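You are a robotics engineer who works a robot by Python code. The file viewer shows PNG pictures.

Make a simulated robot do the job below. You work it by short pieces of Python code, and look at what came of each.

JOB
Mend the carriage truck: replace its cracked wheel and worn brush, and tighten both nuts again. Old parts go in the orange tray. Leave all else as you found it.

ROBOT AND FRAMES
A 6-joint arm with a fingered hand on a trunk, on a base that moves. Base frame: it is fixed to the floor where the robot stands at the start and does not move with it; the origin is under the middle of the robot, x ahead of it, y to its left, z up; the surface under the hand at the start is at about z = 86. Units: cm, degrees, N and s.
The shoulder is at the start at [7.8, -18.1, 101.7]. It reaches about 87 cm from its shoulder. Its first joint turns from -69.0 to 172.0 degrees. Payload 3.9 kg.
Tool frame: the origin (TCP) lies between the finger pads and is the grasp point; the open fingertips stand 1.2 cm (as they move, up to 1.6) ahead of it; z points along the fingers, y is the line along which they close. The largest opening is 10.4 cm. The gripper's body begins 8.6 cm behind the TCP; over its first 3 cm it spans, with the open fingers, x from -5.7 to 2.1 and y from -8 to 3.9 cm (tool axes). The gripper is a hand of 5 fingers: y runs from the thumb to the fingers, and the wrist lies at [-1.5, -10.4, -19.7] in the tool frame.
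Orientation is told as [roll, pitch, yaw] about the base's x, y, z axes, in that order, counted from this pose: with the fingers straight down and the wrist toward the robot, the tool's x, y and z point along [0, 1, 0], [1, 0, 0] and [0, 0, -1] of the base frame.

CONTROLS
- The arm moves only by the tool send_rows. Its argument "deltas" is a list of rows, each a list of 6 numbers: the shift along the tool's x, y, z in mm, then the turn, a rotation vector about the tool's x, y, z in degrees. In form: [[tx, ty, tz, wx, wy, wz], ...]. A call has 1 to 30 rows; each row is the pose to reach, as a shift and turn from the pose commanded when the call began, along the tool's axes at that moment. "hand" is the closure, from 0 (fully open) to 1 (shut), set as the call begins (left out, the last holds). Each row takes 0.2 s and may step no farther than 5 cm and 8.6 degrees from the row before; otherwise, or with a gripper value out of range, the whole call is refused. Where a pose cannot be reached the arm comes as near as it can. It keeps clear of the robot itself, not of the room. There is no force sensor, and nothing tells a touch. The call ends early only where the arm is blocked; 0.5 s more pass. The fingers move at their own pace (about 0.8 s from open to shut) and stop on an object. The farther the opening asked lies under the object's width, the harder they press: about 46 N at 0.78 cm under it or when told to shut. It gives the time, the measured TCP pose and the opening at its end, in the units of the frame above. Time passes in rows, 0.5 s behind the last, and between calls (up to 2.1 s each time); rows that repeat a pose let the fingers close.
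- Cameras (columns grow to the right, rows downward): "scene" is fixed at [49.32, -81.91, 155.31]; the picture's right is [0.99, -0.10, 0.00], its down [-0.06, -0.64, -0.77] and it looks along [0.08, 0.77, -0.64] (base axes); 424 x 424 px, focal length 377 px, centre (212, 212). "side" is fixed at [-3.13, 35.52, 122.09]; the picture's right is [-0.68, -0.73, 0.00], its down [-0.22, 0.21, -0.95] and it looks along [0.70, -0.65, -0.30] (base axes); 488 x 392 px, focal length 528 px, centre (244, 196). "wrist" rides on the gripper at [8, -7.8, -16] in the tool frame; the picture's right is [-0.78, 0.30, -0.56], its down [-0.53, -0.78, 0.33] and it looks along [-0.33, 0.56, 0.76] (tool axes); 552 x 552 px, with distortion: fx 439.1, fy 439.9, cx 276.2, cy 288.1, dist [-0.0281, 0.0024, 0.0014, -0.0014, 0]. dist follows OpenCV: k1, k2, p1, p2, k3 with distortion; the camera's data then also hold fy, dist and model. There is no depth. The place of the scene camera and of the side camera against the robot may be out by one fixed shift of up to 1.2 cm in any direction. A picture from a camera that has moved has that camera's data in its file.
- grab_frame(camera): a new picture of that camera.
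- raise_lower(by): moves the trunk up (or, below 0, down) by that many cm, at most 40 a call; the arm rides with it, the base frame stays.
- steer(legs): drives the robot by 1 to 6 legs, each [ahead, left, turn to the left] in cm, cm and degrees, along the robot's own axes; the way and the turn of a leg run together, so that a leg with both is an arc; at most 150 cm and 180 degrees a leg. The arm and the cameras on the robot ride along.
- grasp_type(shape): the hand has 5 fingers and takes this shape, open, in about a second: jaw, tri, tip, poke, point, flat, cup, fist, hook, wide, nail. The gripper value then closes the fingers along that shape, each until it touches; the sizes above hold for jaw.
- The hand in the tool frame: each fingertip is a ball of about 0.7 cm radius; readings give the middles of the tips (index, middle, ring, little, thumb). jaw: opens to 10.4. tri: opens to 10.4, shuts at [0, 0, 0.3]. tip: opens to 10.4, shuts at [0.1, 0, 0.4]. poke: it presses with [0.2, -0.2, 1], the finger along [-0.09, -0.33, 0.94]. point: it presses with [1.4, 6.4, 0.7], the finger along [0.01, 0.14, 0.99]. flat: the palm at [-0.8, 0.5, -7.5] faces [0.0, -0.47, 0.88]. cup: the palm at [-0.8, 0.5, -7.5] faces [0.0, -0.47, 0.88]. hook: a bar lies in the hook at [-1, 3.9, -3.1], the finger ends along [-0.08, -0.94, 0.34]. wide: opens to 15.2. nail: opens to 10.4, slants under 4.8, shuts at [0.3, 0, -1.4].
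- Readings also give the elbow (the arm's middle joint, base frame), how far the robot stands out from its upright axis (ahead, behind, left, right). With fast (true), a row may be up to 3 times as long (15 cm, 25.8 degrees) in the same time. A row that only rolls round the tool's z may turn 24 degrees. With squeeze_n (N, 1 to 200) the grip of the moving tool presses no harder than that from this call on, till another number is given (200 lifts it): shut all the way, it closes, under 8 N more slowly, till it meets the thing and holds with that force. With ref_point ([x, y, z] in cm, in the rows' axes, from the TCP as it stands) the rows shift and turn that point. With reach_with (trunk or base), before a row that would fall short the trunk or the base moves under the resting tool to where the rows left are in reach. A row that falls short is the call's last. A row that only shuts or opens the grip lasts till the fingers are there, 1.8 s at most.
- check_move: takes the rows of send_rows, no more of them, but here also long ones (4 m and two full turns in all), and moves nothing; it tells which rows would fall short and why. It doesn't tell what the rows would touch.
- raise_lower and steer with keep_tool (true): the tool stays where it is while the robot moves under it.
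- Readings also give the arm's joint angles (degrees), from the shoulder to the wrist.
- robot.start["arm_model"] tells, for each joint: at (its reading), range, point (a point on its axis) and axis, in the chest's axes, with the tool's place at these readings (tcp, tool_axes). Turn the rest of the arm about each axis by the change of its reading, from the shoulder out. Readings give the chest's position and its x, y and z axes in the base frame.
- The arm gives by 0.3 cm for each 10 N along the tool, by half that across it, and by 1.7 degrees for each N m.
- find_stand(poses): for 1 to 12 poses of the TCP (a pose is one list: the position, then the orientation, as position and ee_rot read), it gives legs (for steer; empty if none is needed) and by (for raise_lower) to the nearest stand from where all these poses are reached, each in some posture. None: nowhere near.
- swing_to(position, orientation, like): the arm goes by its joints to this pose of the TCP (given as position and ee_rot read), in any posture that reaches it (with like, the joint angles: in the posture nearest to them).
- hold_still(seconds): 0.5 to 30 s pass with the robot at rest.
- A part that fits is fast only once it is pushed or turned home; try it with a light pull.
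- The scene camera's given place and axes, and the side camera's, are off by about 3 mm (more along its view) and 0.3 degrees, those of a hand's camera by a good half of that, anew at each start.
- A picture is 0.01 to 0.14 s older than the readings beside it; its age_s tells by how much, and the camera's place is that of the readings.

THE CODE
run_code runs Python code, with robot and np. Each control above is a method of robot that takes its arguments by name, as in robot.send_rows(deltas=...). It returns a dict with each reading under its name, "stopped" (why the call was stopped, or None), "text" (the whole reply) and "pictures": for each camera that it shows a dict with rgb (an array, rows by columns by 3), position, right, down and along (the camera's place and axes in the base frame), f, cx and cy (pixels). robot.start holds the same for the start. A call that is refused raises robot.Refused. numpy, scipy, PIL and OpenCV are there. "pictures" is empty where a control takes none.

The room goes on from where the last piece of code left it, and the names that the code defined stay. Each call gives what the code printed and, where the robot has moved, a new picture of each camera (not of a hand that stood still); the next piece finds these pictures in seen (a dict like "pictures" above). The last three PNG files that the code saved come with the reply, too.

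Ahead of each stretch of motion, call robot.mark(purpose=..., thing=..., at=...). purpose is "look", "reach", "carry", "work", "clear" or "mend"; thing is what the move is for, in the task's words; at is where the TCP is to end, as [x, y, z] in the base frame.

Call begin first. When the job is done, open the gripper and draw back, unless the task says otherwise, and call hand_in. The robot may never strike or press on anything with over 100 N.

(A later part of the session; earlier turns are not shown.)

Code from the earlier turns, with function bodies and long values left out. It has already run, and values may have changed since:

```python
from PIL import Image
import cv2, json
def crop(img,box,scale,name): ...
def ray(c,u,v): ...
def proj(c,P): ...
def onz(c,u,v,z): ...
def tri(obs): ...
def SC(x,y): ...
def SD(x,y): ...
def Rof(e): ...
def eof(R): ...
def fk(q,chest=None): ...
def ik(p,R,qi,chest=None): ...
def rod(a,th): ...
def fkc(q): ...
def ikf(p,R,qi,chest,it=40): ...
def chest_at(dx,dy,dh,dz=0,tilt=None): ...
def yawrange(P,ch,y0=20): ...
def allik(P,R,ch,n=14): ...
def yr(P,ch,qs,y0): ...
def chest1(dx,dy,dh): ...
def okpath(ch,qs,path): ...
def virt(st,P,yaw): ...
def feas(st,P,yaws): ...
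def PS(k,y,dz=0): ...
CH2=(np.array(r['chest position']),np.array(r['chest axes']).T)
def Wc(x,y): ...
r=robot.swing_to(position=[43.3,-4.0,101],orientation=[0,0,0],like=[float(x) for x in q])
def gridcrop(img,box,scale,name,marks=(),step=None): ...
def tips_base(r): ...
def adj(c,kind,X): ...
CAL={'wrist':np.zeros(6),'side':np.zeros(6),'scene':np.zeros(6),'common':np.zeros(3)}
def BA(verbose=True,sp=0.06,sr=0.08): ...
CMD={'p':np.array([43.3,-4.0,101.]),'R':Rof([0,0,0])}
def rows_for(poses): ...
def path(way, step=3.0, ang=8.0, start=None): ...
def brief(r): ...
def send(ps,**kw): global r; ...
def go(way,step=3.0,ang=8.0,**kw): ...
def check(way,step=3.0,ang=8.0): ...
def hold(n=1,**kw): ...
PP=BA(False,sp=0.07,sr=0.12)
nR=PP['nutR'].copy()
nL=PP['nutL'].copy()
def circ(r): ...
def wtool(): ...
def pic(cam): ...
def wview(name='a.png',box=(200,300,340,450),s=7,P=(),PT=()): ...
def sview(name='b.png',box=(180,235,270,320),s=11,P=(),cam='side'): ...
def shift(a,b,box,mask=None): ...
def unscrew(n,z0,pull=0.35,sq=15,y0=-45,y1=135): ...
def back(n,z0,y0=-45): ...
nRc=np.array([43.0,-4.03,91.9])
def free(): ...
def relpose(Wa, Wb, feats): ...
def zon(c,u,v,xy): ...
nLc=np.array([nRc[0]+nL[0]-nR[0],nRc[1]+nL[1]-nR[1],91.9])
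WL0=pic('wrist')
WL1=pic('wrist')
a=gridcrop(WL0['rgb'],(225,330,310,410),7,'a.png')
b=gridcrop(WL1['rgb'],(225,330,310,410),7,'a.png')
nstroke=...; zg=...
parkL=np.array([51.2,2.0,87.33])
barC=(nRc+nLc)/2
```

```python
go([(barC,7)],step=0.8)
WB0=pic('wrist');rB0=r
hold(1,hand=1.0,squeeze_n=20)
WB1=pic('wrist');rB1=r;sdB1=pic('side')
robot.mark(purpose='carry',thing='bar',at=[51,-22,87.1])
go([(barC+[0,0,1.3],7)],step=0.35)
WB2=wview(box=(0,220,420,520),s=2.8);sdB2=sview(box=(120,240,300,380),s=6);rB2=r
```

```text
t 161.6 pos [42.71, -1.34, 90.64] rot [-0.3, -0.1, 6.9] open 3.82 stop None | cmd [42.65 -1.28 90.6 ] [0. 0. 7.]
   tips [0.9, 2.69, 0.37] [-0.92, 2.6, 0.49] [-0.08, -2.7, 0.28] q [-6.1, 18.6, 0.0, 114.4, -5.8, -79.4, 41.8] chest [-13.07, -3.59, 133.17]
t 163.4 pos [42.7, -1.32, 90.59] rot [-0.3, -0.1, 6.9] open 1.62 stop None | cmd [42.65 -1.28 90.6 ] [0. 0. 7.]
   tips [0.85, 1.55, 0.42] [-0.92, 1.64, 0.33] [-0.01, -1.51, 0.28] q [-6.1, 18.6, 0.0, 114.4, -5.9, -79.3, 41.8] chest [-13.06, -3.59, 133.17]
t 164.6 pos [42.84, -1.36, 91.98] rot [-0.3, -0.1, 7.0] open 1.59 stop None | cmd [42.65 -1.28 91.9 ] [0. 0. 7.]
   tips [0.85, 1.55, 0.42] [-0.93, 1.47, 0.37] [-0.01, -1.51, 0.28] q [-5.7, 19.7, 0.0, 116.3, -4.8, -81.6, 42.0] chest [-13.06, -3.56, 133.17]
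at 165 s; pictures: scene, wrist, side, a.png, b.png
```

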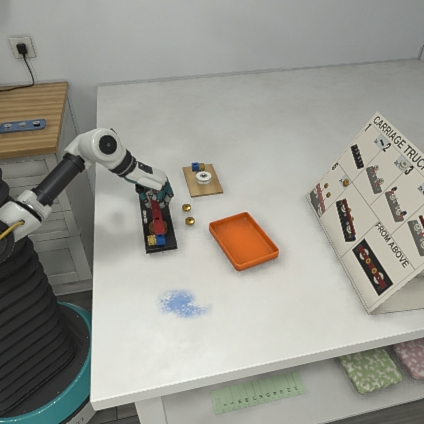

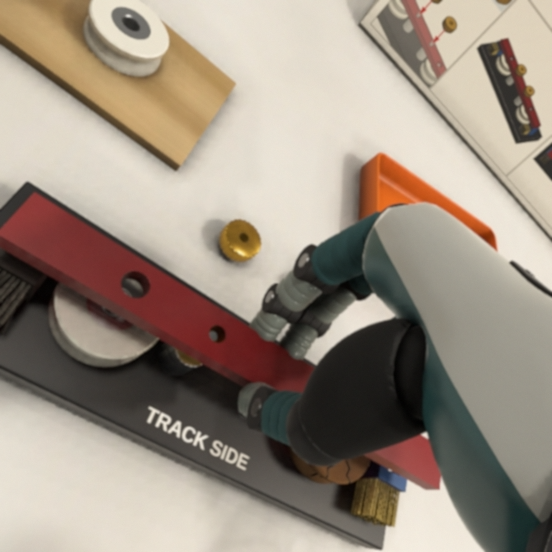

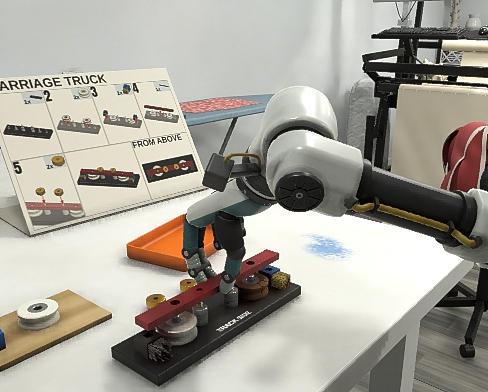

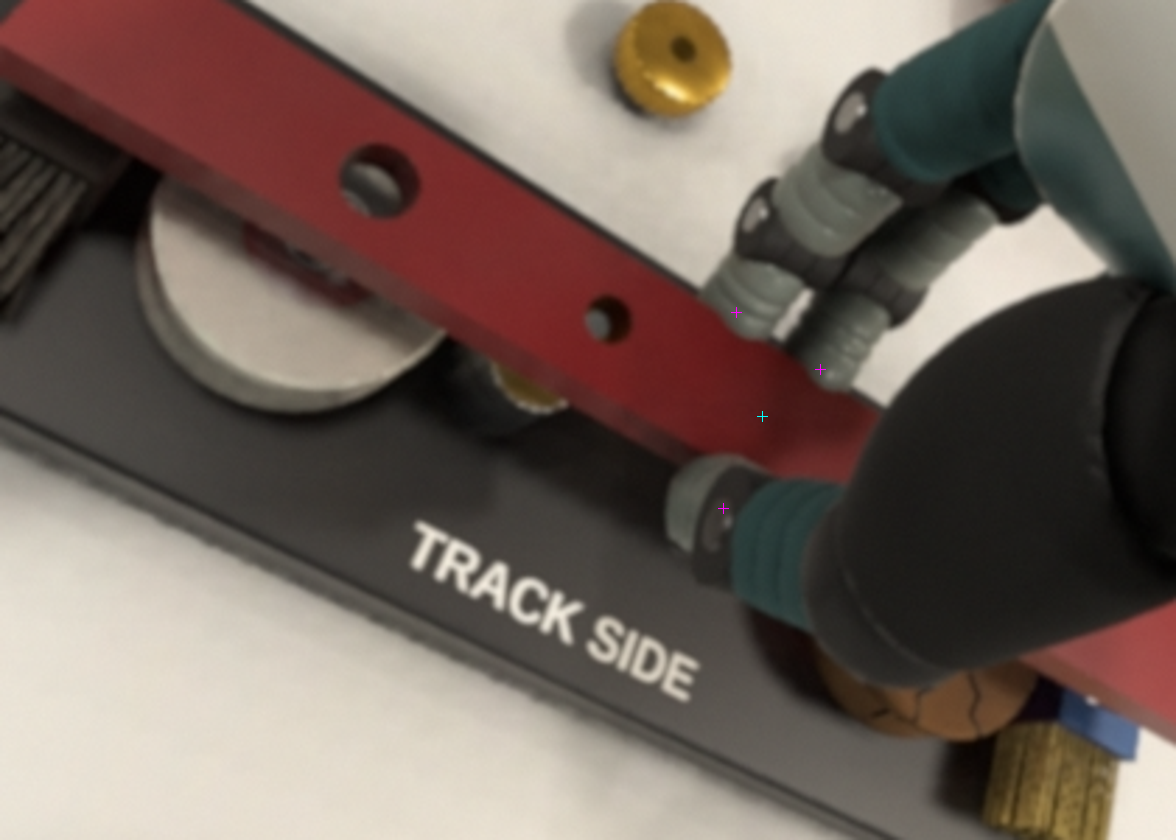

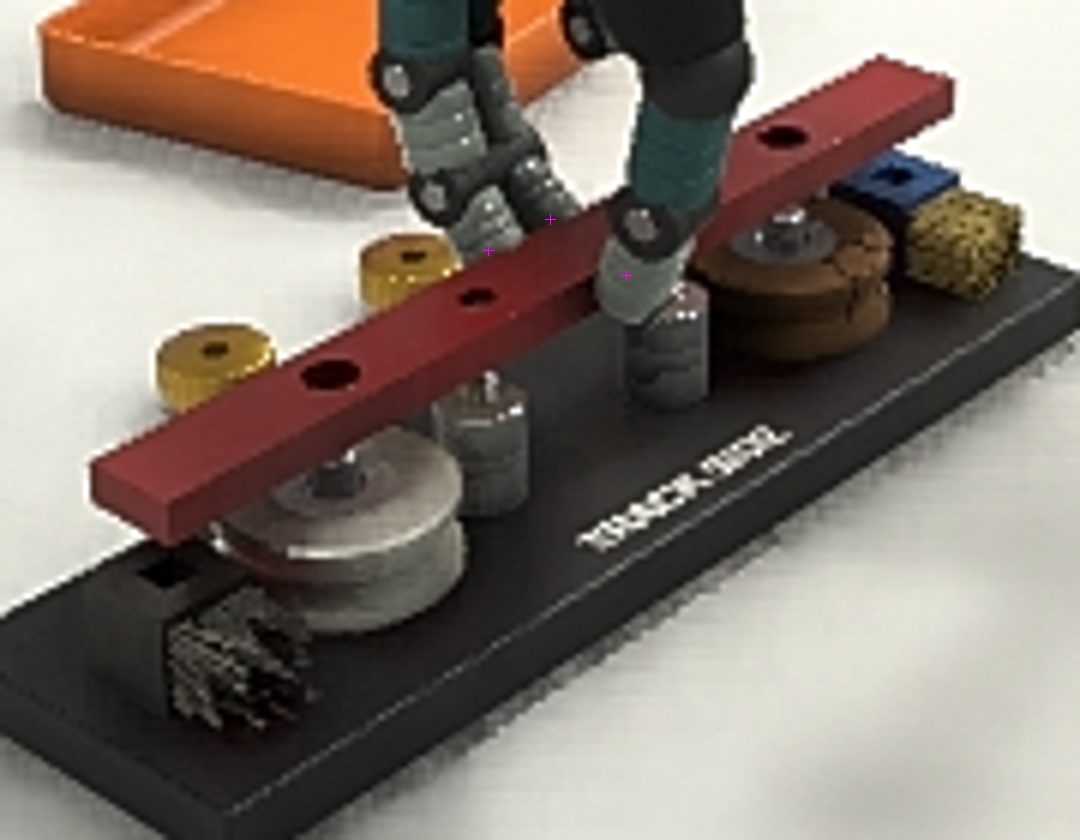

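```python
parkB=np.array([51.0,-22.0,87.15])
way=[(barC+[0,0,2.5],7,0.6),(barC+[0,0,3.3],7),([49.5,-8,94.0],7),([parkB[0],parkB[1]+2,92.0],7),(parkB+[0,0,2.5],7),(parkB+[0,0,0.7],7,1.0),(parkB,7,0.35)]
print(check(way))
go(way);rPB=r
WPB=wview(box=(0,150,420,520),s=2.5);sdPB=sview(box=(150,200,380,340),s=5)
```

```text
would fall short: row 11, 12, 13, 14, 15, 16, 17, 18, 19 (row 11: the arm can't take that pose from this posture; short by 0.5 cm and 0.0 degrees; another posture of the arm reaches the last pose; with reach_with the robot looks for a place from which the rows are in reach)
fingertips at the last pose, as now bent (base frame): [[52.4, -21.0, 86.8], [52.6, -22.7, 86.8], [50.8, -24.5, 93.8], [50.9, -25.8, 94.3], [49.4, -22.2, 86.9]]
t 167.2 pos [50.25, -14.7, 92.61] rot [-0.3, -0.1, 6.9] open 1.58 stop None | cmd [ 51.   -22.    87.15] [0. 0. 7.]
   tips [0.85, 1.55, 0.42] [-0.87, 1.54, 0.48] [-0.13, -1.5, 0.24] q [-37.2, 75.9, 0.0, 110.2, 18.9, -47.8, 85.2] chest [-12.9, -3.65, 133.43]
time_s: 167.2
position: [50.25, -14.7, 92.61]
ee_rot: [-0.3, -0.1, 6.9]
opening: 1.58
shape: tri
fingertips: [[0.85, 1.55, 0.42], [-0.87, 1.54, 0.48], [-2.5, -0.49, -6.59], [-3.73, -0.53, -7.11], [-0.13, -1.5, 0.24]]
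joint angles: [-37.2, 75.9, 0.0, 110.2, 18.9, -47.8, 85.2]
elbow: [21.37, -39.37, 125.38]
out of reach, approached as far as the arm can: row 11 (row 11: the arm can't take that pose from this posture; short by 0.7 cm and 0.0 degrees)
joints allow a turn about the tool's z of: [80.0, 0.0]
trunk travel left (down, up): [-43.8, 1.9]
robot x, y, heading: [-11.59, -1.23, 42.2]
stands out: [40.8, 31.1, 28.8, 57.8]
chest position: [-12.9, -3.65, 133.43]
chest axes: [[0.7371, 0.6758, -0.0016], [-0.6758, 0.7371, 0.0043], [0.0041, -0.0021, 1.0]]
at 167 s; pictures: scene, wrist, side, a.png, b.png
```

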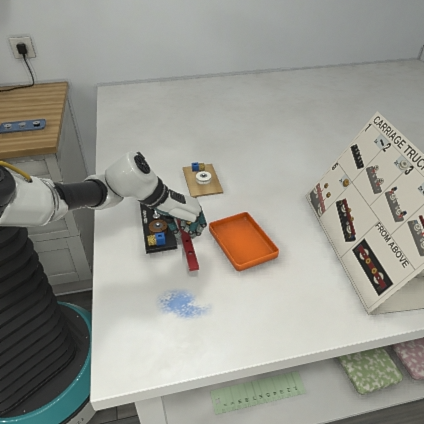

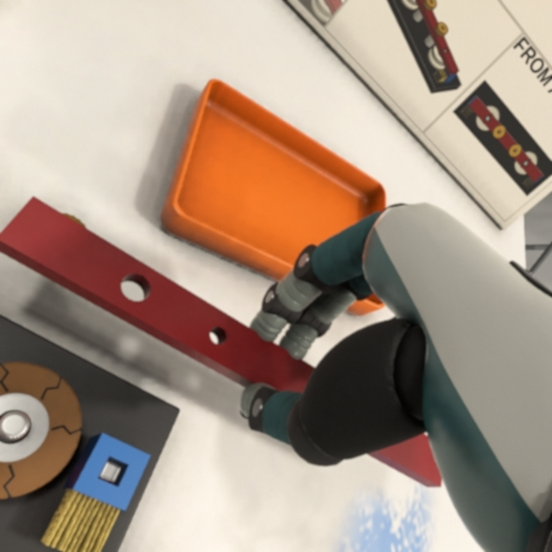

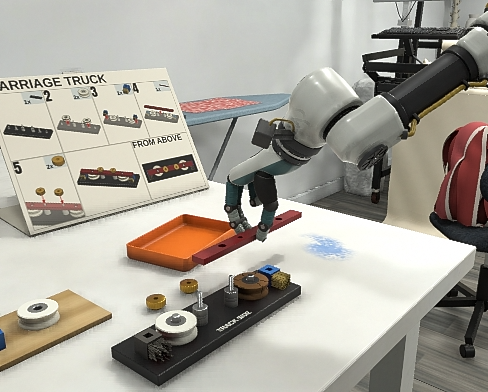

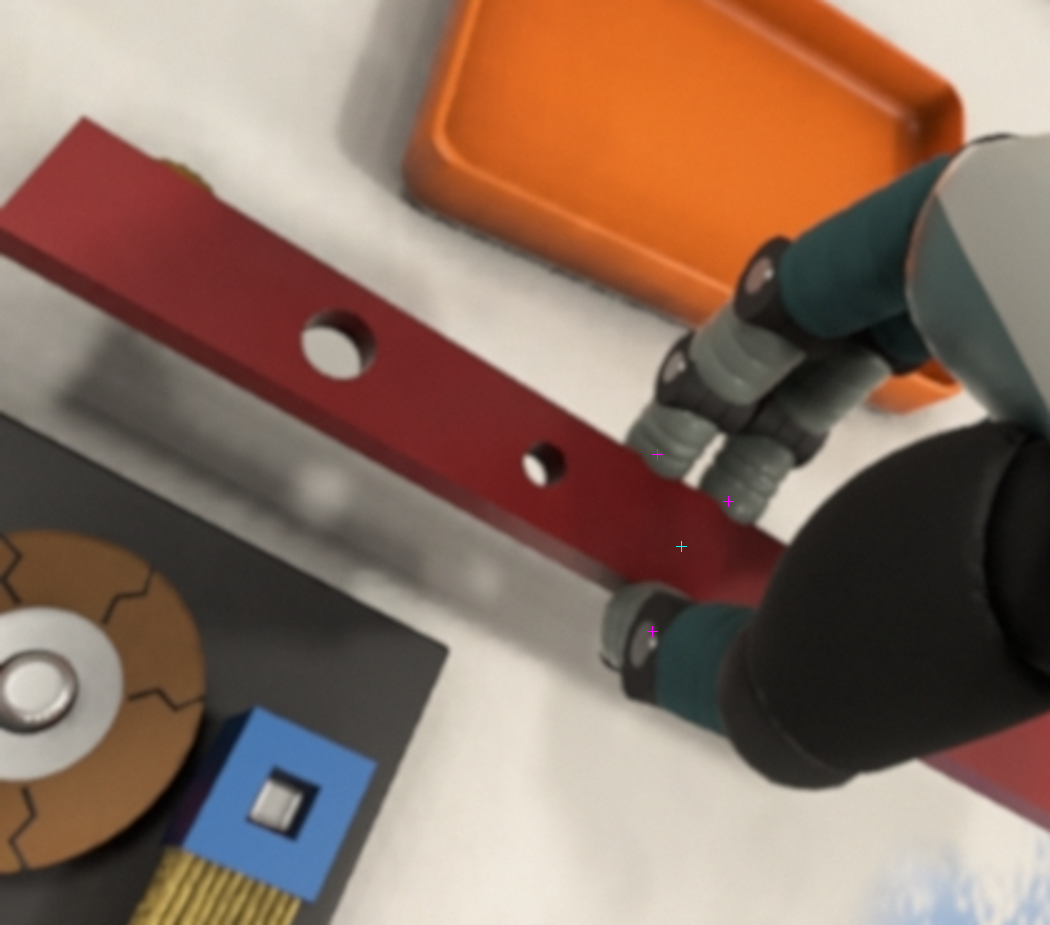

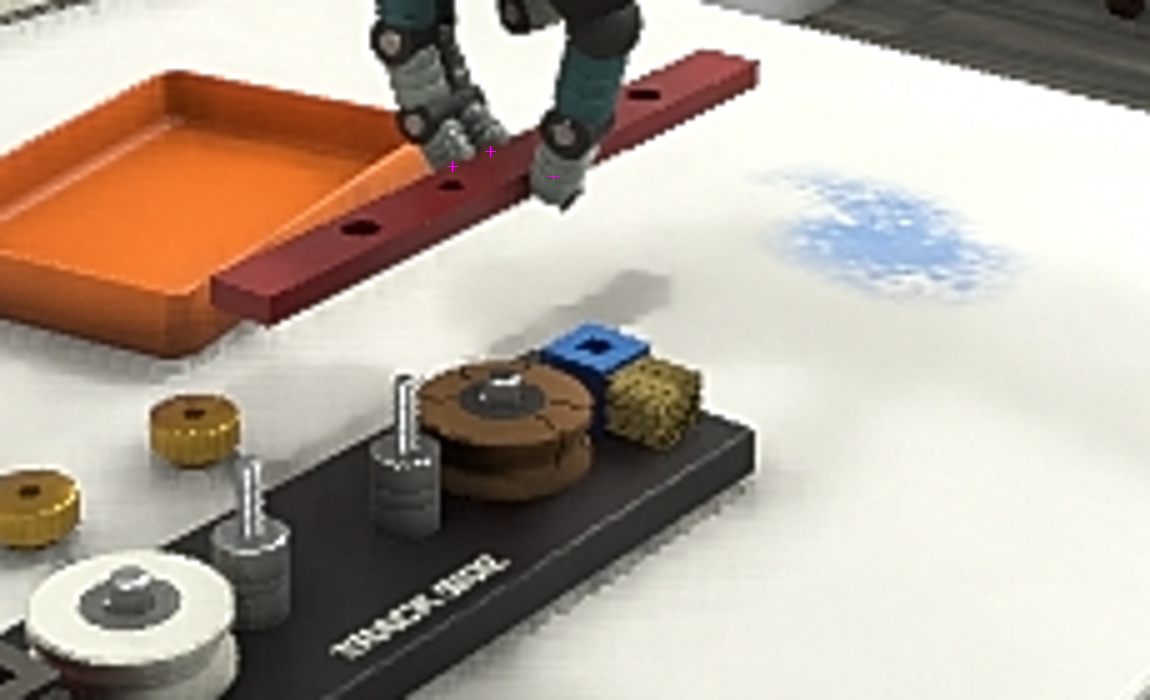

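```python
import re
def cmd_tips(row):
    t=robot.check_move(deltas=[row])['text'];m=re.search(r'base frame\): (\[\[.*\]\])',t);return np.array(json.loads(m.group(1)))
def sync(e):
    R=Rof(e);ft=np.array(r['fingertips']);est=[]
    for k in range(5):
        d=np.ones(3)*0.02*k;tt=cmd_tips([float(x) for x in R.T@d*10]+[0,0,0]);est.append((tt-ft@R.T).mean(0)-d)
    p=np.mean(est,0);print('cmd est',p,'reading',r['position']);return p
p=sync([0,0,7]);CMD['p']=p;CMD['e']=np.array([0,0,7.]);CMD['R']=Rof(CMD['e'])
for P,y in (([55.3,-19.5],19),([54.5,-19],15),([53.5,-18.5],12),([56,-21],19)):
    way=[([P[0],P[1]+1,91.0],y),([P[0],P[1],89],y),([P[0],P[1],87.15],y)]
    print(P,y,check(way)[:200])
    q=np.array(r['joint angles'])
    for pp,ee in path(way): q,e=ikf(pp,Rof(ee),q,CH2,40)
    print('   ',q.round(0),round(e,2))
ca=adj(WPB,'wrist',CAL)
print('tray',[onz(ca,u,v,88.4) for u,v in((172,205),(214,80),(385,188))])
```

```text
cmd est [ 50.29 -14.56  92.91] reading [50.25, -14.7, 92.61]
[55.3, -19.5] 19 every row is in reach
fingertips at the last pose, as now bent (base frame): [[56.5, -18.2, 86.7], [57.1, -19.8, 86.7], [55.7, -22.0, 93.7], [56.0, -23.2, 94.2], [53.9, -20.1, 86.8]]
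    [-19.  59.   0.  88.  38. -37.  35.] 0.01
[54.5, -19] 15 every row is in reach
fingertips at the last pose, as now bent (base frame): [[55.8, -17.8, 86.7], [56.3, -19.4, 86.7], [54.7, -21.5, 93.7], [54.9, -22.7, 94.2], [53.0, -19.5, 86.8]]
    [-20.  58.   0.  91.  31. -40.  44.] 0.01
[53.5, -18.5] 12 every row is in reach
fingertips at the last pose, as now bent (base frame): [[54.8, -17.4, 86.7], [55.3, -19.0, 86.7], [53.6, -21.0, 93.7], [53.7, -22.2, 94.2], [52.0, -18.9, 86.8]]
    [-21.  57.   0.  93.  27. -42.  50.] 0.01
[56, -21] 19 would fall short: row 1 (row 1: the arm can't take that pose from this posture; short by 1.9 cm and 3.0 degrees; another posture of the arm reaches the last pose; with reach_with the robot looks for a
    [-19.  60.   0.  86.  41. -35.  33.] 0.01
tray [array([56.9 , -6.91, 88.4 ]), array([67.36, -3.52, 88.4 ]), array([ 72.9 , -18.83,  88.4 ])]
at 167 s; pictures: scene, wrist, side
```

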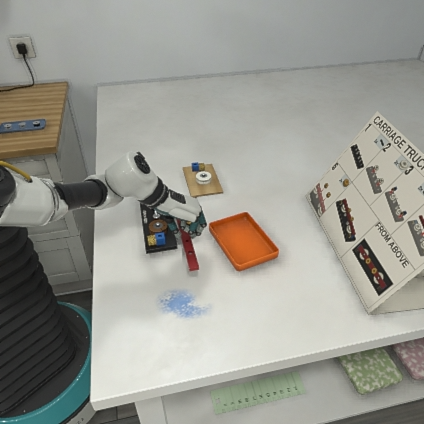

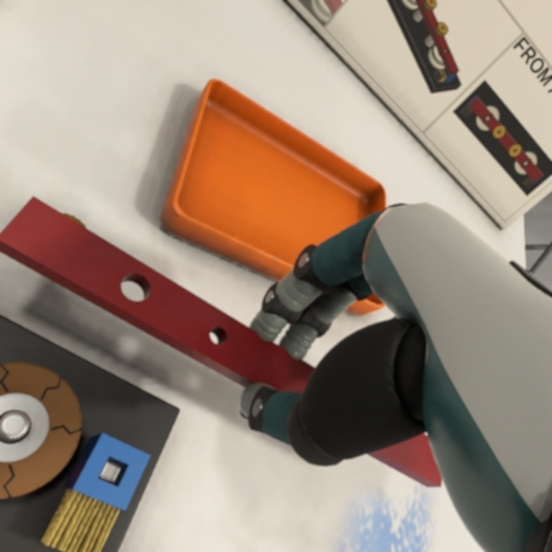

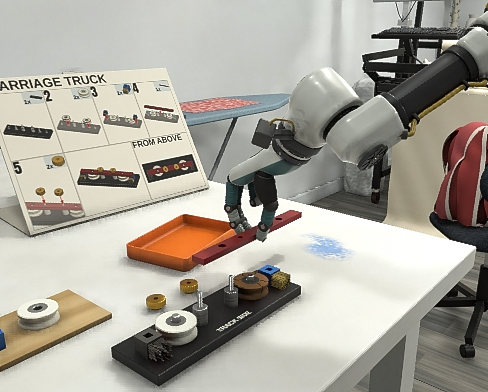

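```python
def go(way,step=3.0,ang=8.0,**kw):
    ps=path(way,step,ang)
    t=robot.check_move(deltas=rows_for([(p,Rof(e)) for p,e in ps]))['text']
    if not t.startswith('every row') and 'reach_with' not in kw: raise RuntimeError(t)
    return send(ps,**kw)
parkB=np.array([54.3,-18.7,87.15]);yB=16
robot.mark(purpose='carry',thing='bar',at=list(parkB))
go([([53.2,-16.5,91.3],12),(parkB+[0,0,2.0],yB),(parkB+[0,0,0.7],yB,1.0),(parkB,yB,0.35)]);rPB=r
WPB2=wview(box=(0,150,420,520),s=2.5);sdPB=sview(box=(150,200,380,340),s=5)
```

```text
t 169.3 pos [54.44, -18.72, 87.27] rot [0.0, 0.0, 16.1] open 1.58 stop None | cmd [ 54.3  -18.7   87.15] [ 0.  0. 16.]
   tips [0.85, 1.55, 0.42] [-0.87, 1.54, 0.48] [-0.13, -1.5, 0.24] q [-22.2, 59.5, 0.0, 92.6, 30.9, -39.0, 45.8] chest [-12.95, -3.68, 133.43]
at 169 s; pictures: scene, wrist, side, a.png, b.png
```

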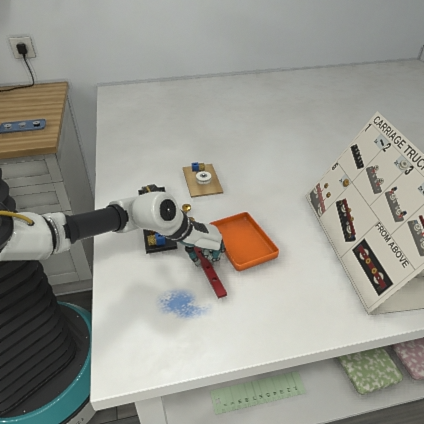

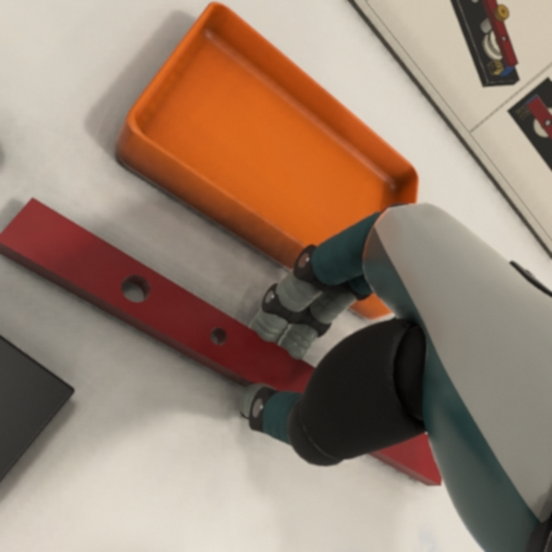

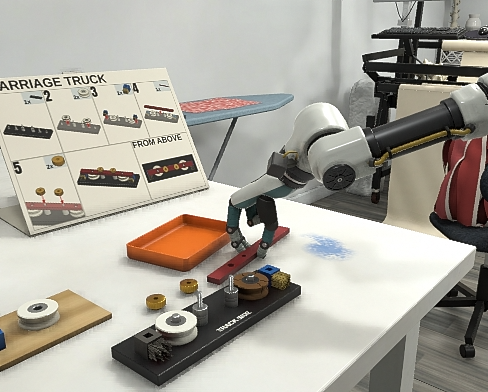

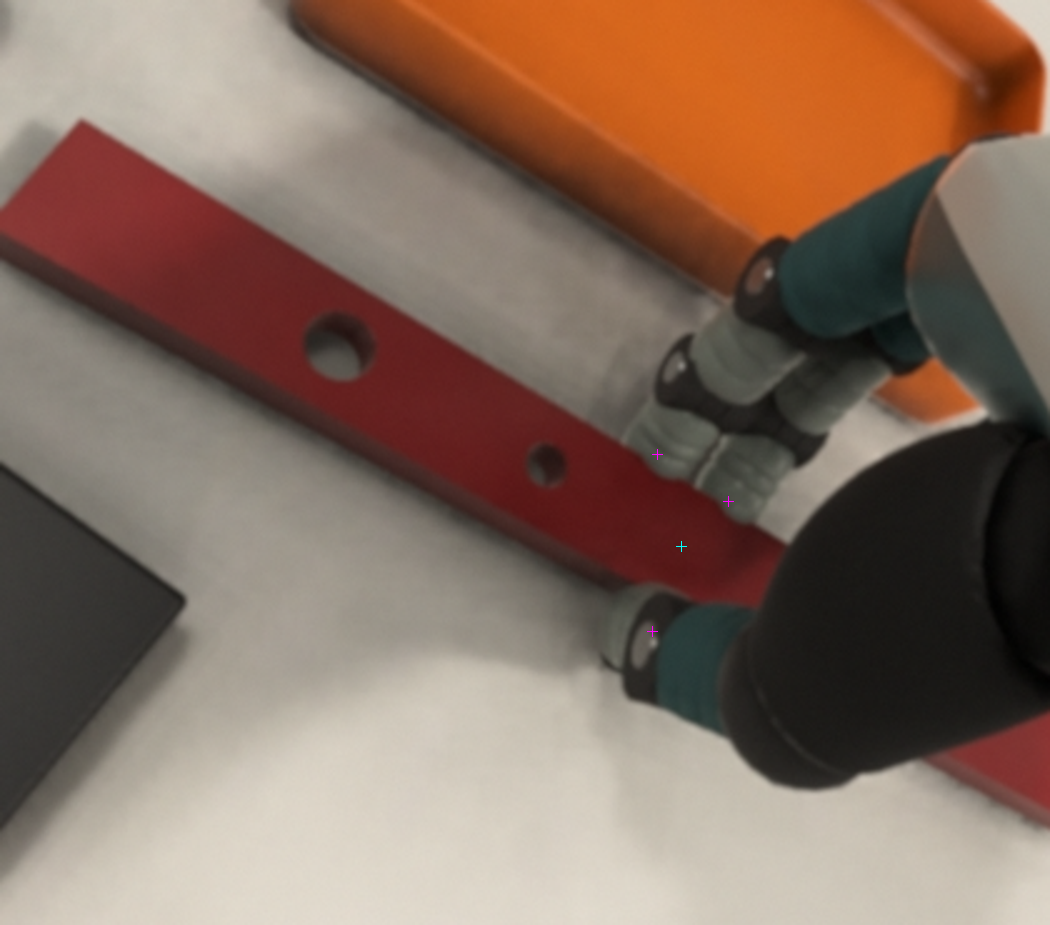

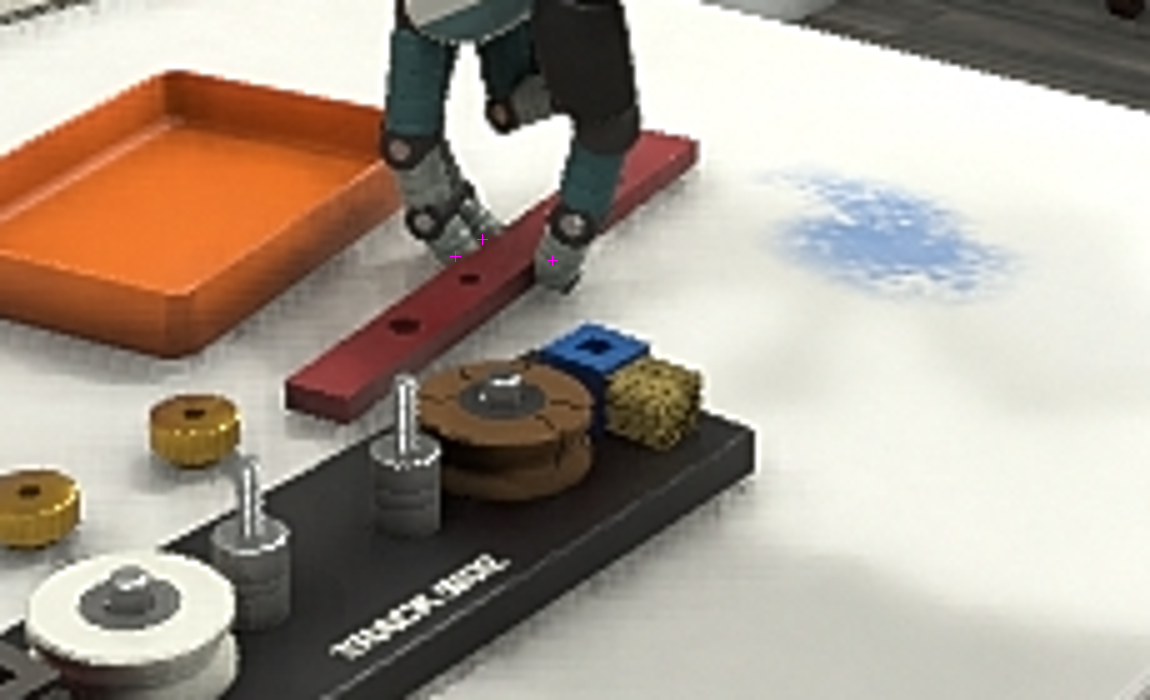

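```python
robot.mark(purpose='clear',thing='bar',at=list(parkB+[0,0,3]))
hold(1,hand=0.66);WPB3=pic('wrist');rPB3=r
wC=np.array([43.44,-7.88,88.8])
robot.mark(purpose='reach',thing='cracked wheel',at=list(wC))
go([(parkB+[0,0,2.0],yB,1.0),([52.5,-15,92.0],14)])
go([([48,-9.5,93.5],10),([wC[0],wC[1],92.6],7)],hand=0.42)
W16=wview(box=(100,240,380,500),s=4,P=[PP['holeR']]);sd16=sview(box=(180,230,310,330),s=8)
```

```text
t 170.7 pos [54.4, -18.74, 87.26] rot [0.1, 0.1, 16.1] open 3.57 stop None | cmd [ 54.3  -18.7   87.15] [ 0.  0. 16.]
   tips [0.9, 2.49, 0.41] [-0.9, 2.54, 0.42] [0.0, -2.61, 0.29] q [-22.3, 59.5, 0.0, 92.6, 31.0, -38.9, 45.8] chest [-13.12, -3.73, 133.47]
t 172.0 pos [52.56, -15.16, 91.98] rot [-0.1, 0.1, 14.3] open 3.57 stop None | cmd [ 52.5 -15.   92. ] [ 0.  0. 14.]
   tips [0.9, 2.49, 0.41] [-0.9, 2.54, 0.42] [0.0, -2.61, 0.29] q [-29.1, 69.5, 0.0, 104.3, 26.4, -43.8, 64.5] chest [-13.11, -3.69, 133.47]
t 174.1 pos [43.52, -7.92, 92.6] rot [0.1, -0.2, 7.0] open 5.91 stop None | cmd [43.44 -7.88 92.6 ] [0. 0. 7.]
   tips [0.81, 3.71, 0.39] [-0.89, 3.72, 0.33] [-0.04, -3.82, 0.31] q [-19.5, 42.0, 0.0, 120.9, 7.8, -73.6, 59.2] chest [-13.15, -3.65, 133.47]
at 174 s; pictures: scene, wrist, side, a.png, b.png
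```

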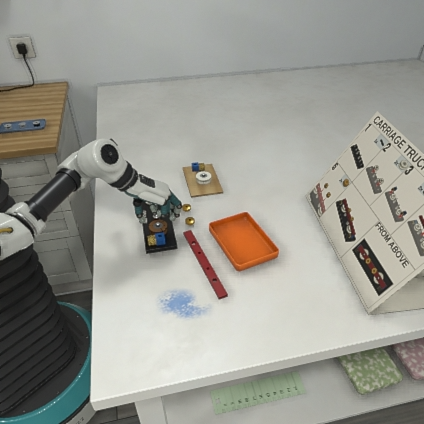

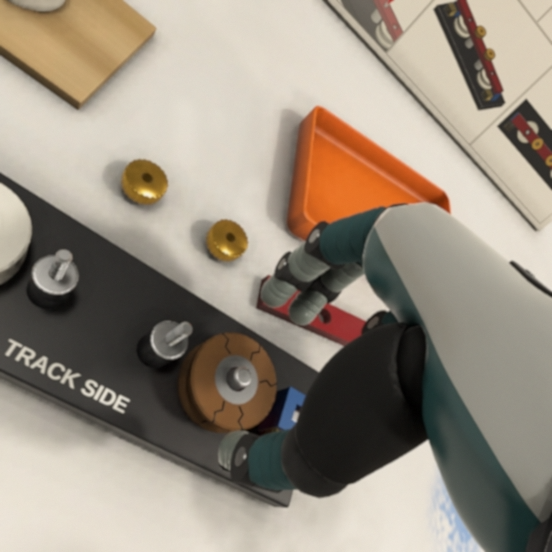

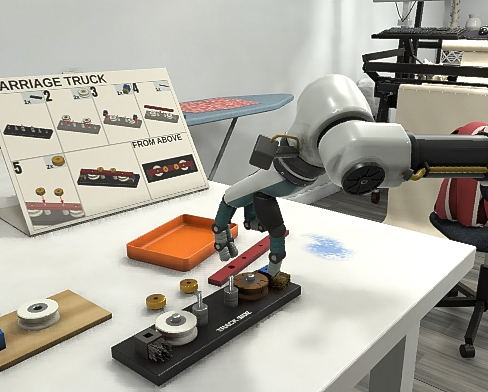

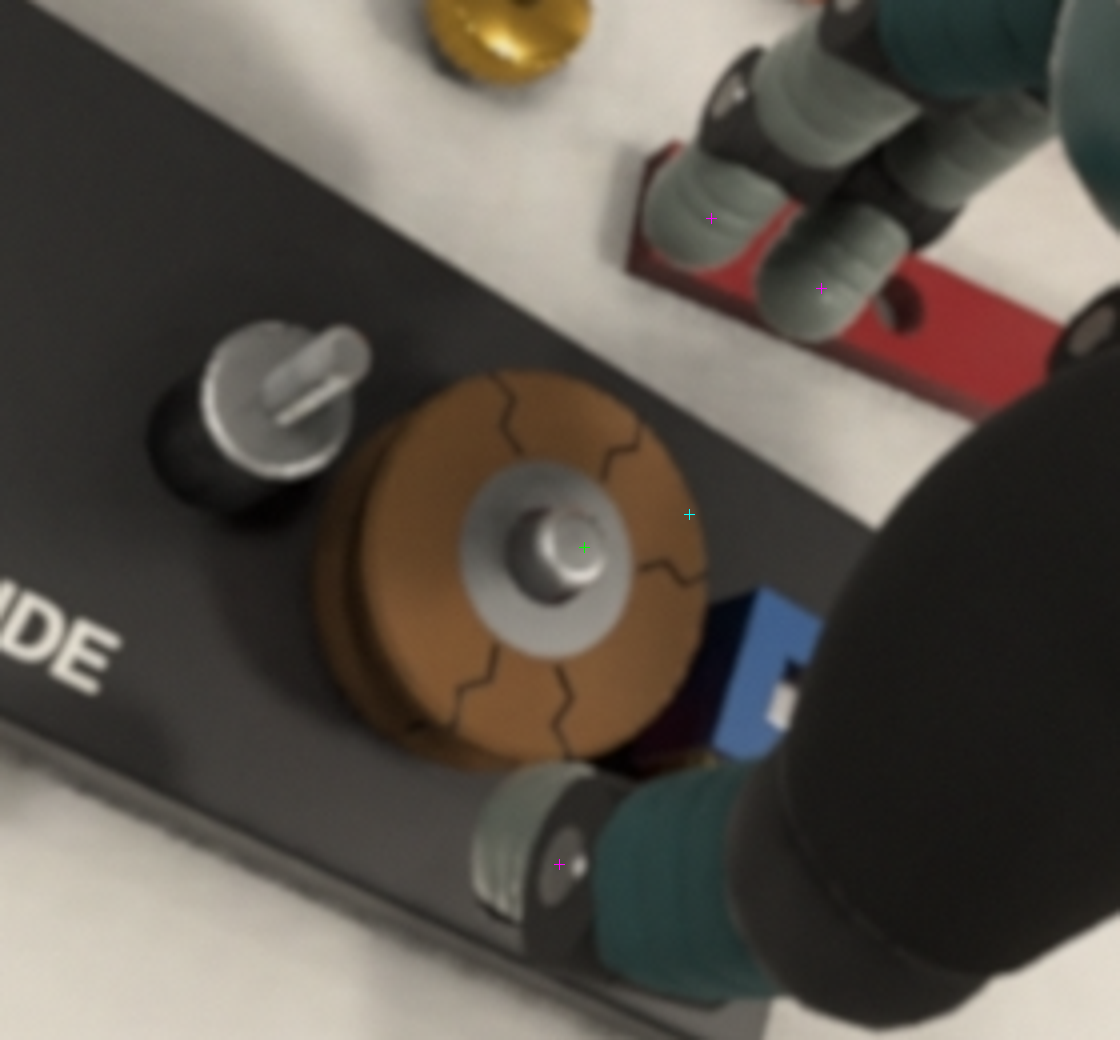

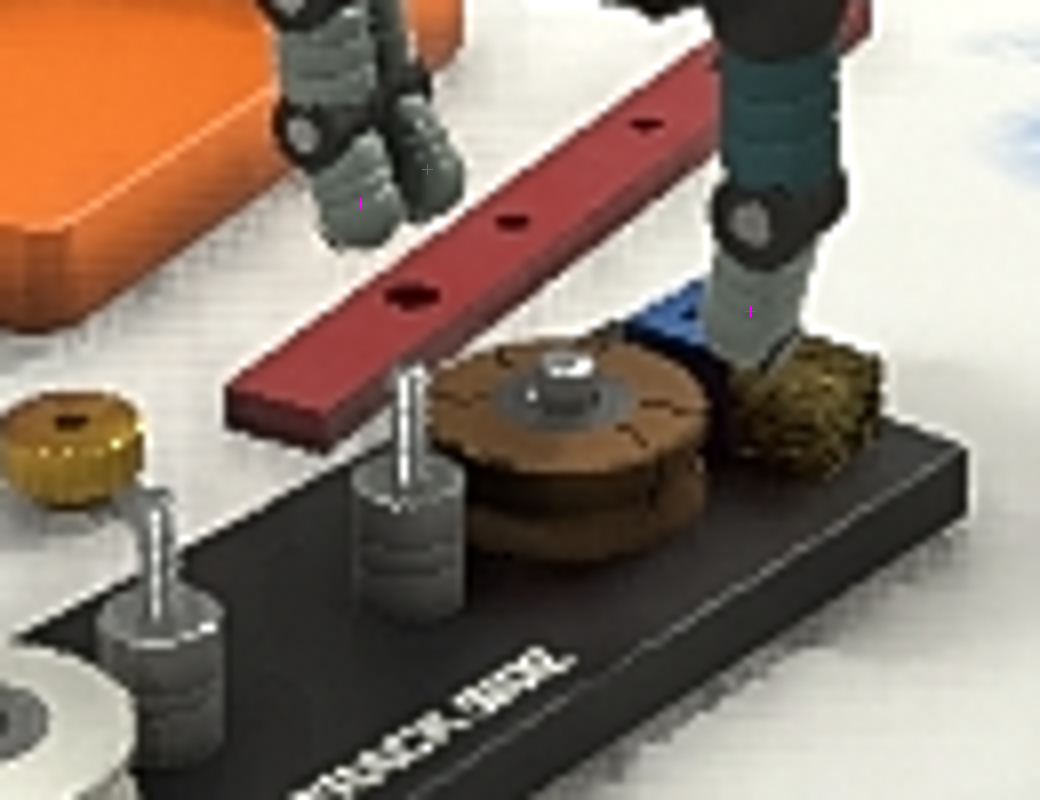

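```python
cs=adj(sd16,'side',CAL);cw=adj(W16,'wrist',CAL)
def S16(x,y): return (cs,180+x/8,230+y/8)
def Wv(x,y): return (cw,100+x/4,240+y/4)
print('pin top',tri([S16(566,362),Wv(574,545)]),'hub',tri([S16(566,397),Wv(547,559)]),'studR',tri([S16(412,372),Wv(343,354)]),'spacer',tri([S16(408,482),Wv(277,400)]))
def circ3(c,uv,z):
    P=np.array([onz(c,u,v,z)[:2] for u,v in uv]);A=np.c_[2*P,np.ones(len(P))];s=np.linalg.lstsq(A,(P**2).sum(1),rcond=None)[0];return s[:2],np.sqrt(s[2]+s[0]**2+s[1]**2)
rim=[(100+x/4,240+y/4) for x,y in((362,560),(420,405),(520,369),(640,418),(707,570),(660,710),(450,730),(385,655))]
for z in (89.2,89.4,89.6): print(z,circ3(cw,rim,z))
ax=np.array([43.5,-7.93])
# draw rings in the side view
img=sd16['rgb'];mk=[]
for z,col in((89.4,(0,255,0)),(87.4,(255,0,255))):
    for a in np.arange(0,360,15): mk.append(tuple(proj(cs,[ax[0]+2.3*np.cos(np.radians(a)),ax[1]+2.3*np.sin(np.radians(a)),z])[0])+(col,))
gridcrop(img,(220,262,280,310),18,'a.png',mk);
```

```text
pin top (array([43.62, -8.02, 90.11]), [0.07, 0.07]) hub (array([43.57, -8.01, 89.49]), [0.05, 0.05]) studR (array([43.12, -4.16, 91.43]), [0.09, 0.09]) spacer (array([43.15, -4.14, 89.47]), [0.05, 0.05])
89.2 (array([43.73, -8.04]), np.float64(2.445159902238036))
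89.4 (array([43.64, -7.97]), np.float64(2.4198927856370482))
89.6 (array([43.54, -7.9 ]), np.float64(2.3946256690360888))
at 174 s; pictures: a.png
```

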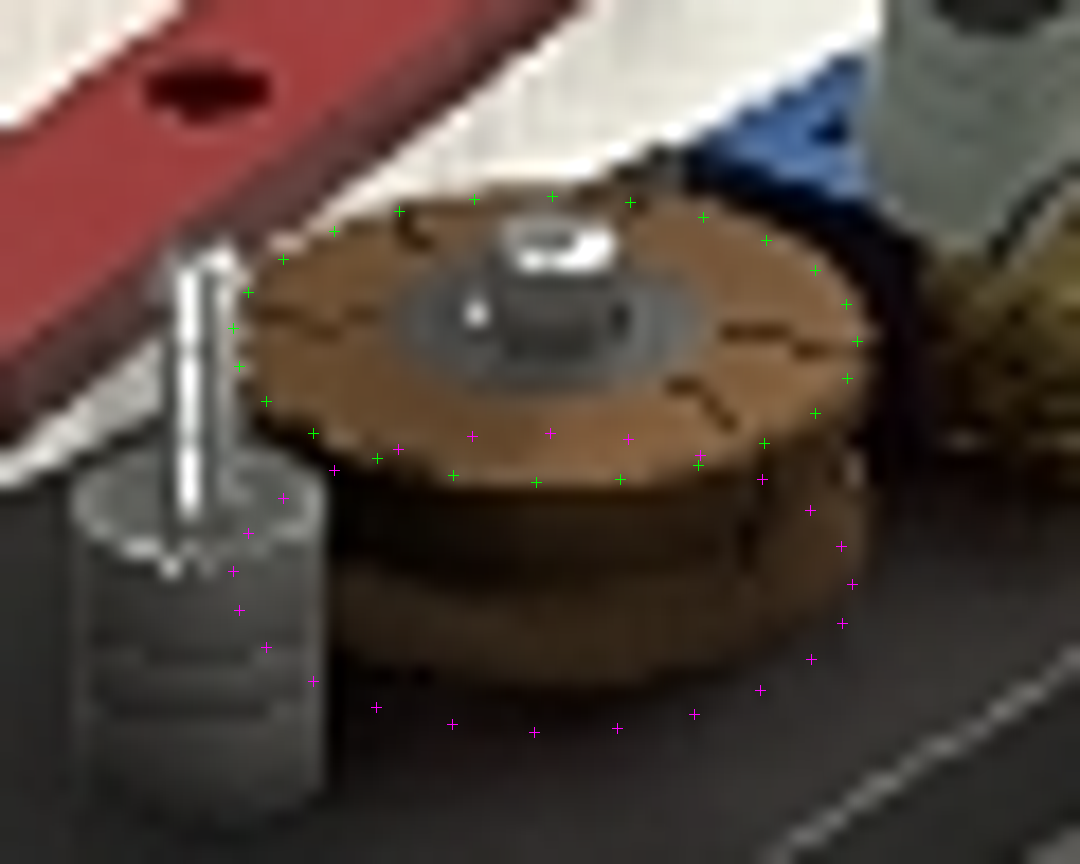

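```python
wC=np.array([43.47,-7.92,88.95])
go([(wC,7)],step=1.0);WW0=pic('wrist');rW0=r
hold(1,hand=1.0,squeeze_n=15);circ(r);WW1=pic('wrist');rW1=r;sdW1=pic('side')
robot.mark(purpose='carry',thing='cracked wheel',at=[63,-12,88.5])
go([(wC+[0,0,1.5],7)],step=0.4);circ(r);rW2=r
WW2=wview(box=(140,260,380,480),s=4.5,P=[PP['holeR']]);sdW2=sview(box=(180,230,310,330),s=8)
```

```text
t 175.5 pos [43.64, -7.85, 88.98] rot [0.1, -0.2, 7.0] open 5.91 stop None | cmd [43.47 -7.92 88.95] [0. 0. 7.]
   tips [0.81, 3.71, 0.39] [-0.89, 3.72, 0.33] [-0.04, -3.82, 0.31] q [-18.1, 35.4, 0.0, 114.9, 3.8, -69.1, 54.6] chest [-13.14, -3.63, 133.47]
t 176.8 pos [43.61, -7.88, 88.95] rot [0.1, -0.1, 7.0] open 4.08 stop None | cmd [43.47 -7.92 88.95] [0. 0. 7.]
   tips [0.86, 2.48, 0.33] [-0.91, 2.5, 0.36] [0.02, -3.15, 0.25] q [-18.1, 35.4, 0.0, 114.9, 3.8, -69.1, 54.6] chest [-13.15, -3.64, 133.47]
   circle tool [-0.06 -0.26] r 2.89 world [43.36 -7.97 88.64]
t 178.2 pos [43.55, -7.91, 90.46] rot [0.1, -0.2, 7.0] open 3.84 stop None | cmd [43.47 -7.92 90.45] [0. 0. 7.]
   tips [0.86, 2.48, 0.33] [-0.91, 2.5, 0.36] [0.02, -3.15, 0.25] q [-18.6, 37.8, 0.0, 117.4, 5.3, -71.1, 56.2] chest [-13.12, -3.65, 133.47]
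   circle tool [-0.06 -0.26] r 2.89 world [43.3  -8.   90.15]
at 178 s; pictures: scene, wrist, side, a.png, b.png
```

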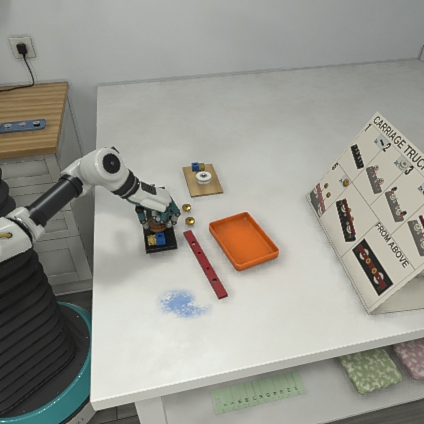

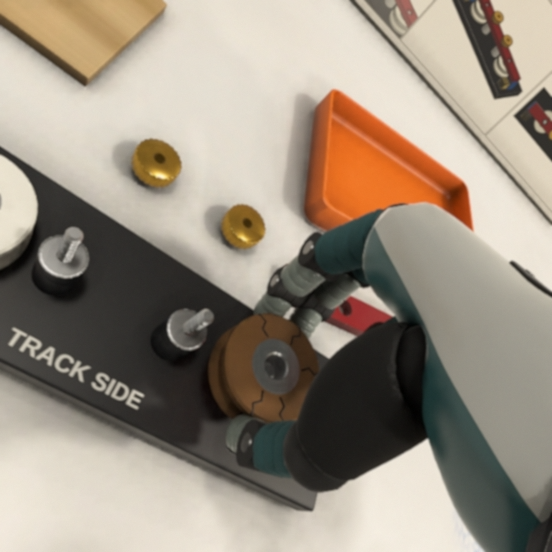

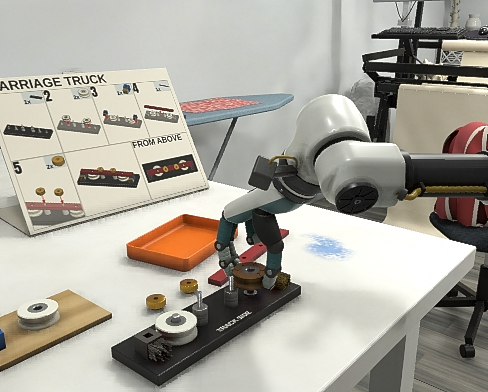

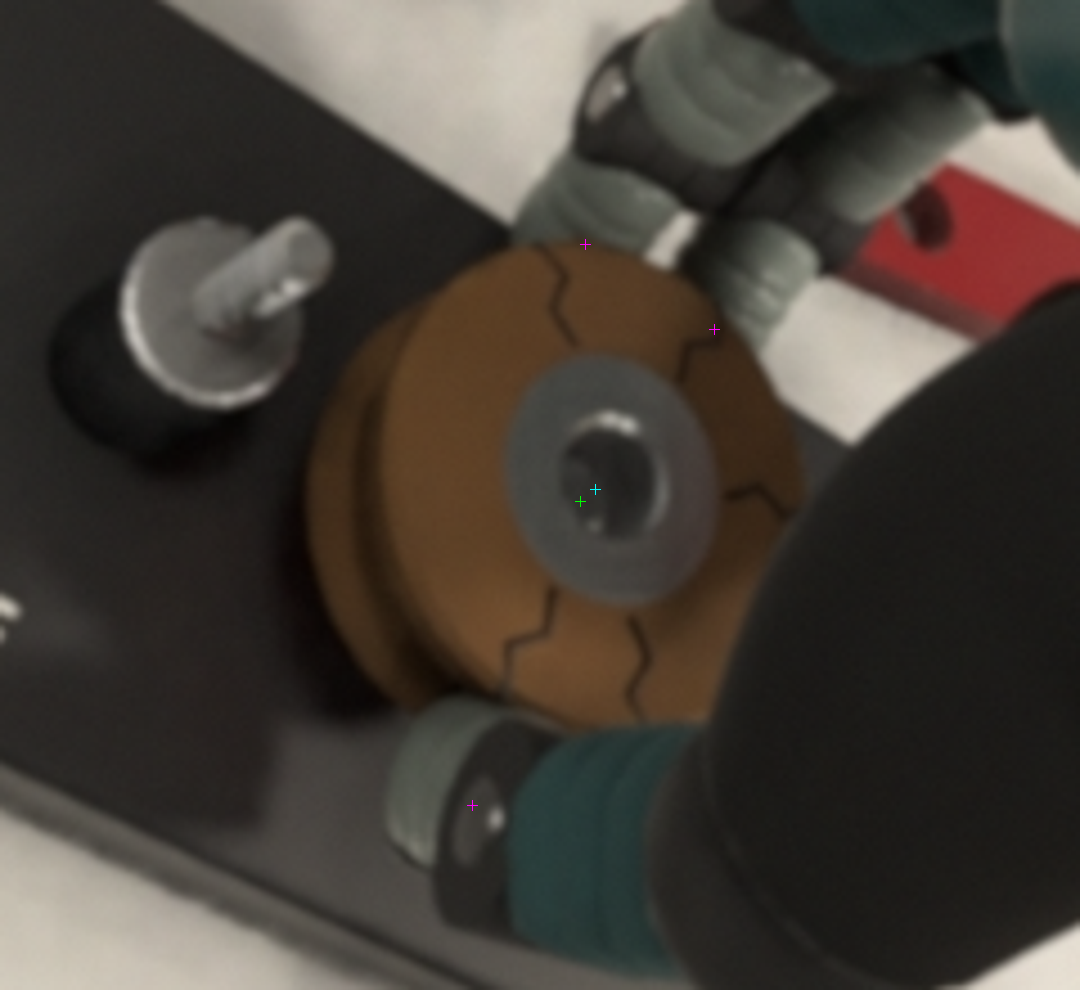

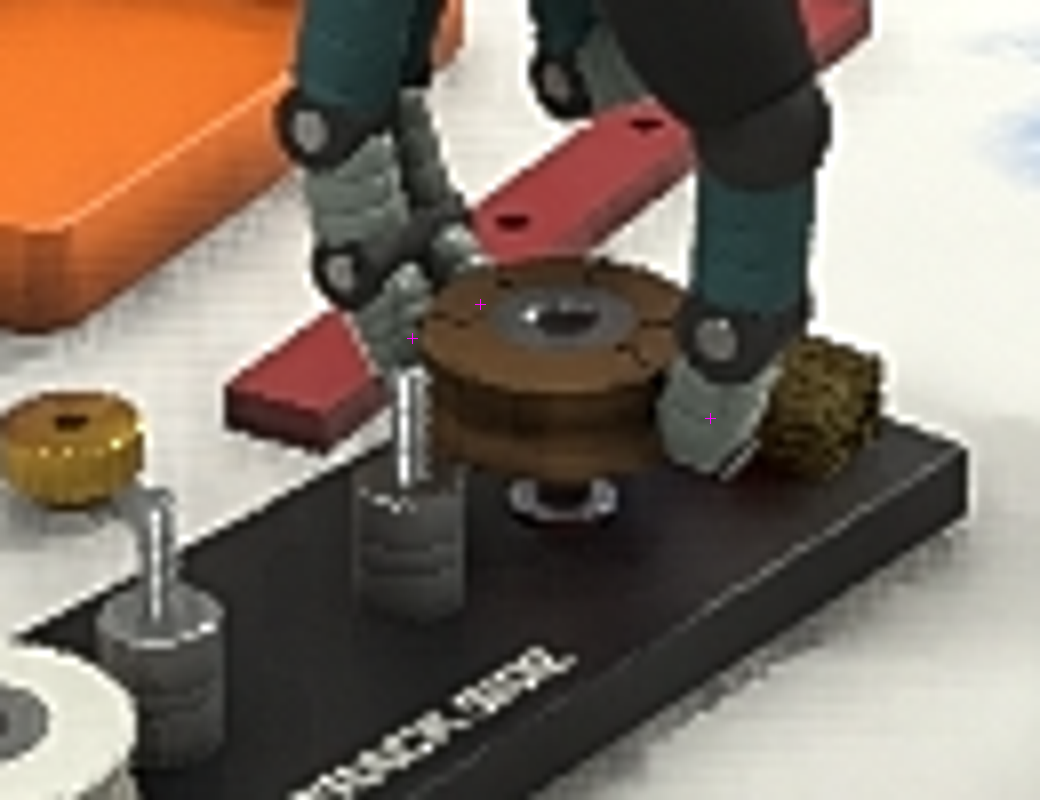

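```python
def fs(poses):
    o=robot.find_stand(poses=[[float(x) for x in p] for p in poses]);return o['legs'],o['by']
tests={'trayW':[63.7,-9.6,87.7,0,0,18],'trayW0':[63.7,-9.6,87.7,0,0,-10],'trayW2':[66.1,-16.2,87.7,0,0,18],'trayp':[63.7,-9.6,87.9,0,-12,18],'wheelB':[57.2,15,88,0,0,7],'wheelB30':[57.2,15,88,0,0,30],'brushB':[55,21,88,0,0,0],'brushB90':[55,21,88,0,0,90],'brushB-90':[55,21,88,0,0,-90],'brushT':[41.5,9,89,0,0,7],'wheelT':[43.5,-7.9,89,0,0,7]}
for k,p in tests.items(): print(k,fs([p]))
print(fs([tests[k] for k in('trayW','wheelB','brushB','brushT','wheelT')]))
print(fs([tests[k] for k in('trayW','wheelB','brushT','wheelT')]))
print(check([(wC+[0,0,3.5],7),([63.7,-9.6,92],18),([63.7,-9.6,87.7],18)]))
```

```text
trayW ([], -20.0)
trayW0 ([], -20.0)
trayW2 ([[7.5, -7.5, 0.0]], 0.0)
trayp ([], -10.0)
wheelB ([[7.5, 0.0, 0.0]], 0.0)
wheelB30 ([[7.5, 0.0, 0.0]], 0.0)
brushB ([], -20.0)
brushB90 ([[7.5, -7.5, 0.0]], -10.0)
brushB-90 ([[15.0, 0.0, 0.0], [0.0, 0.0, 15.0]], -20.0)
brushT ([], 0.0)
wheelT ([], 0.0)
([[0.0, -7.5, 0.0], [0.0, 0.0, 15.0]], 0.0)
([[0.0, -7.5, 0.0], [0.0, 0.0, 15.0]], 0.0)
every row is in reach
fingertips at the last pose, as now bent (base frame): [[65.8, -7.9, 87.3], [66.4, -9.7, 87.3], [64.0, -12.1, 94.2], [64.3, -13.3, 94.8], [60.8, -10.5, 87.4]]
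at 178 s; pictures: scene, wrist, side
```

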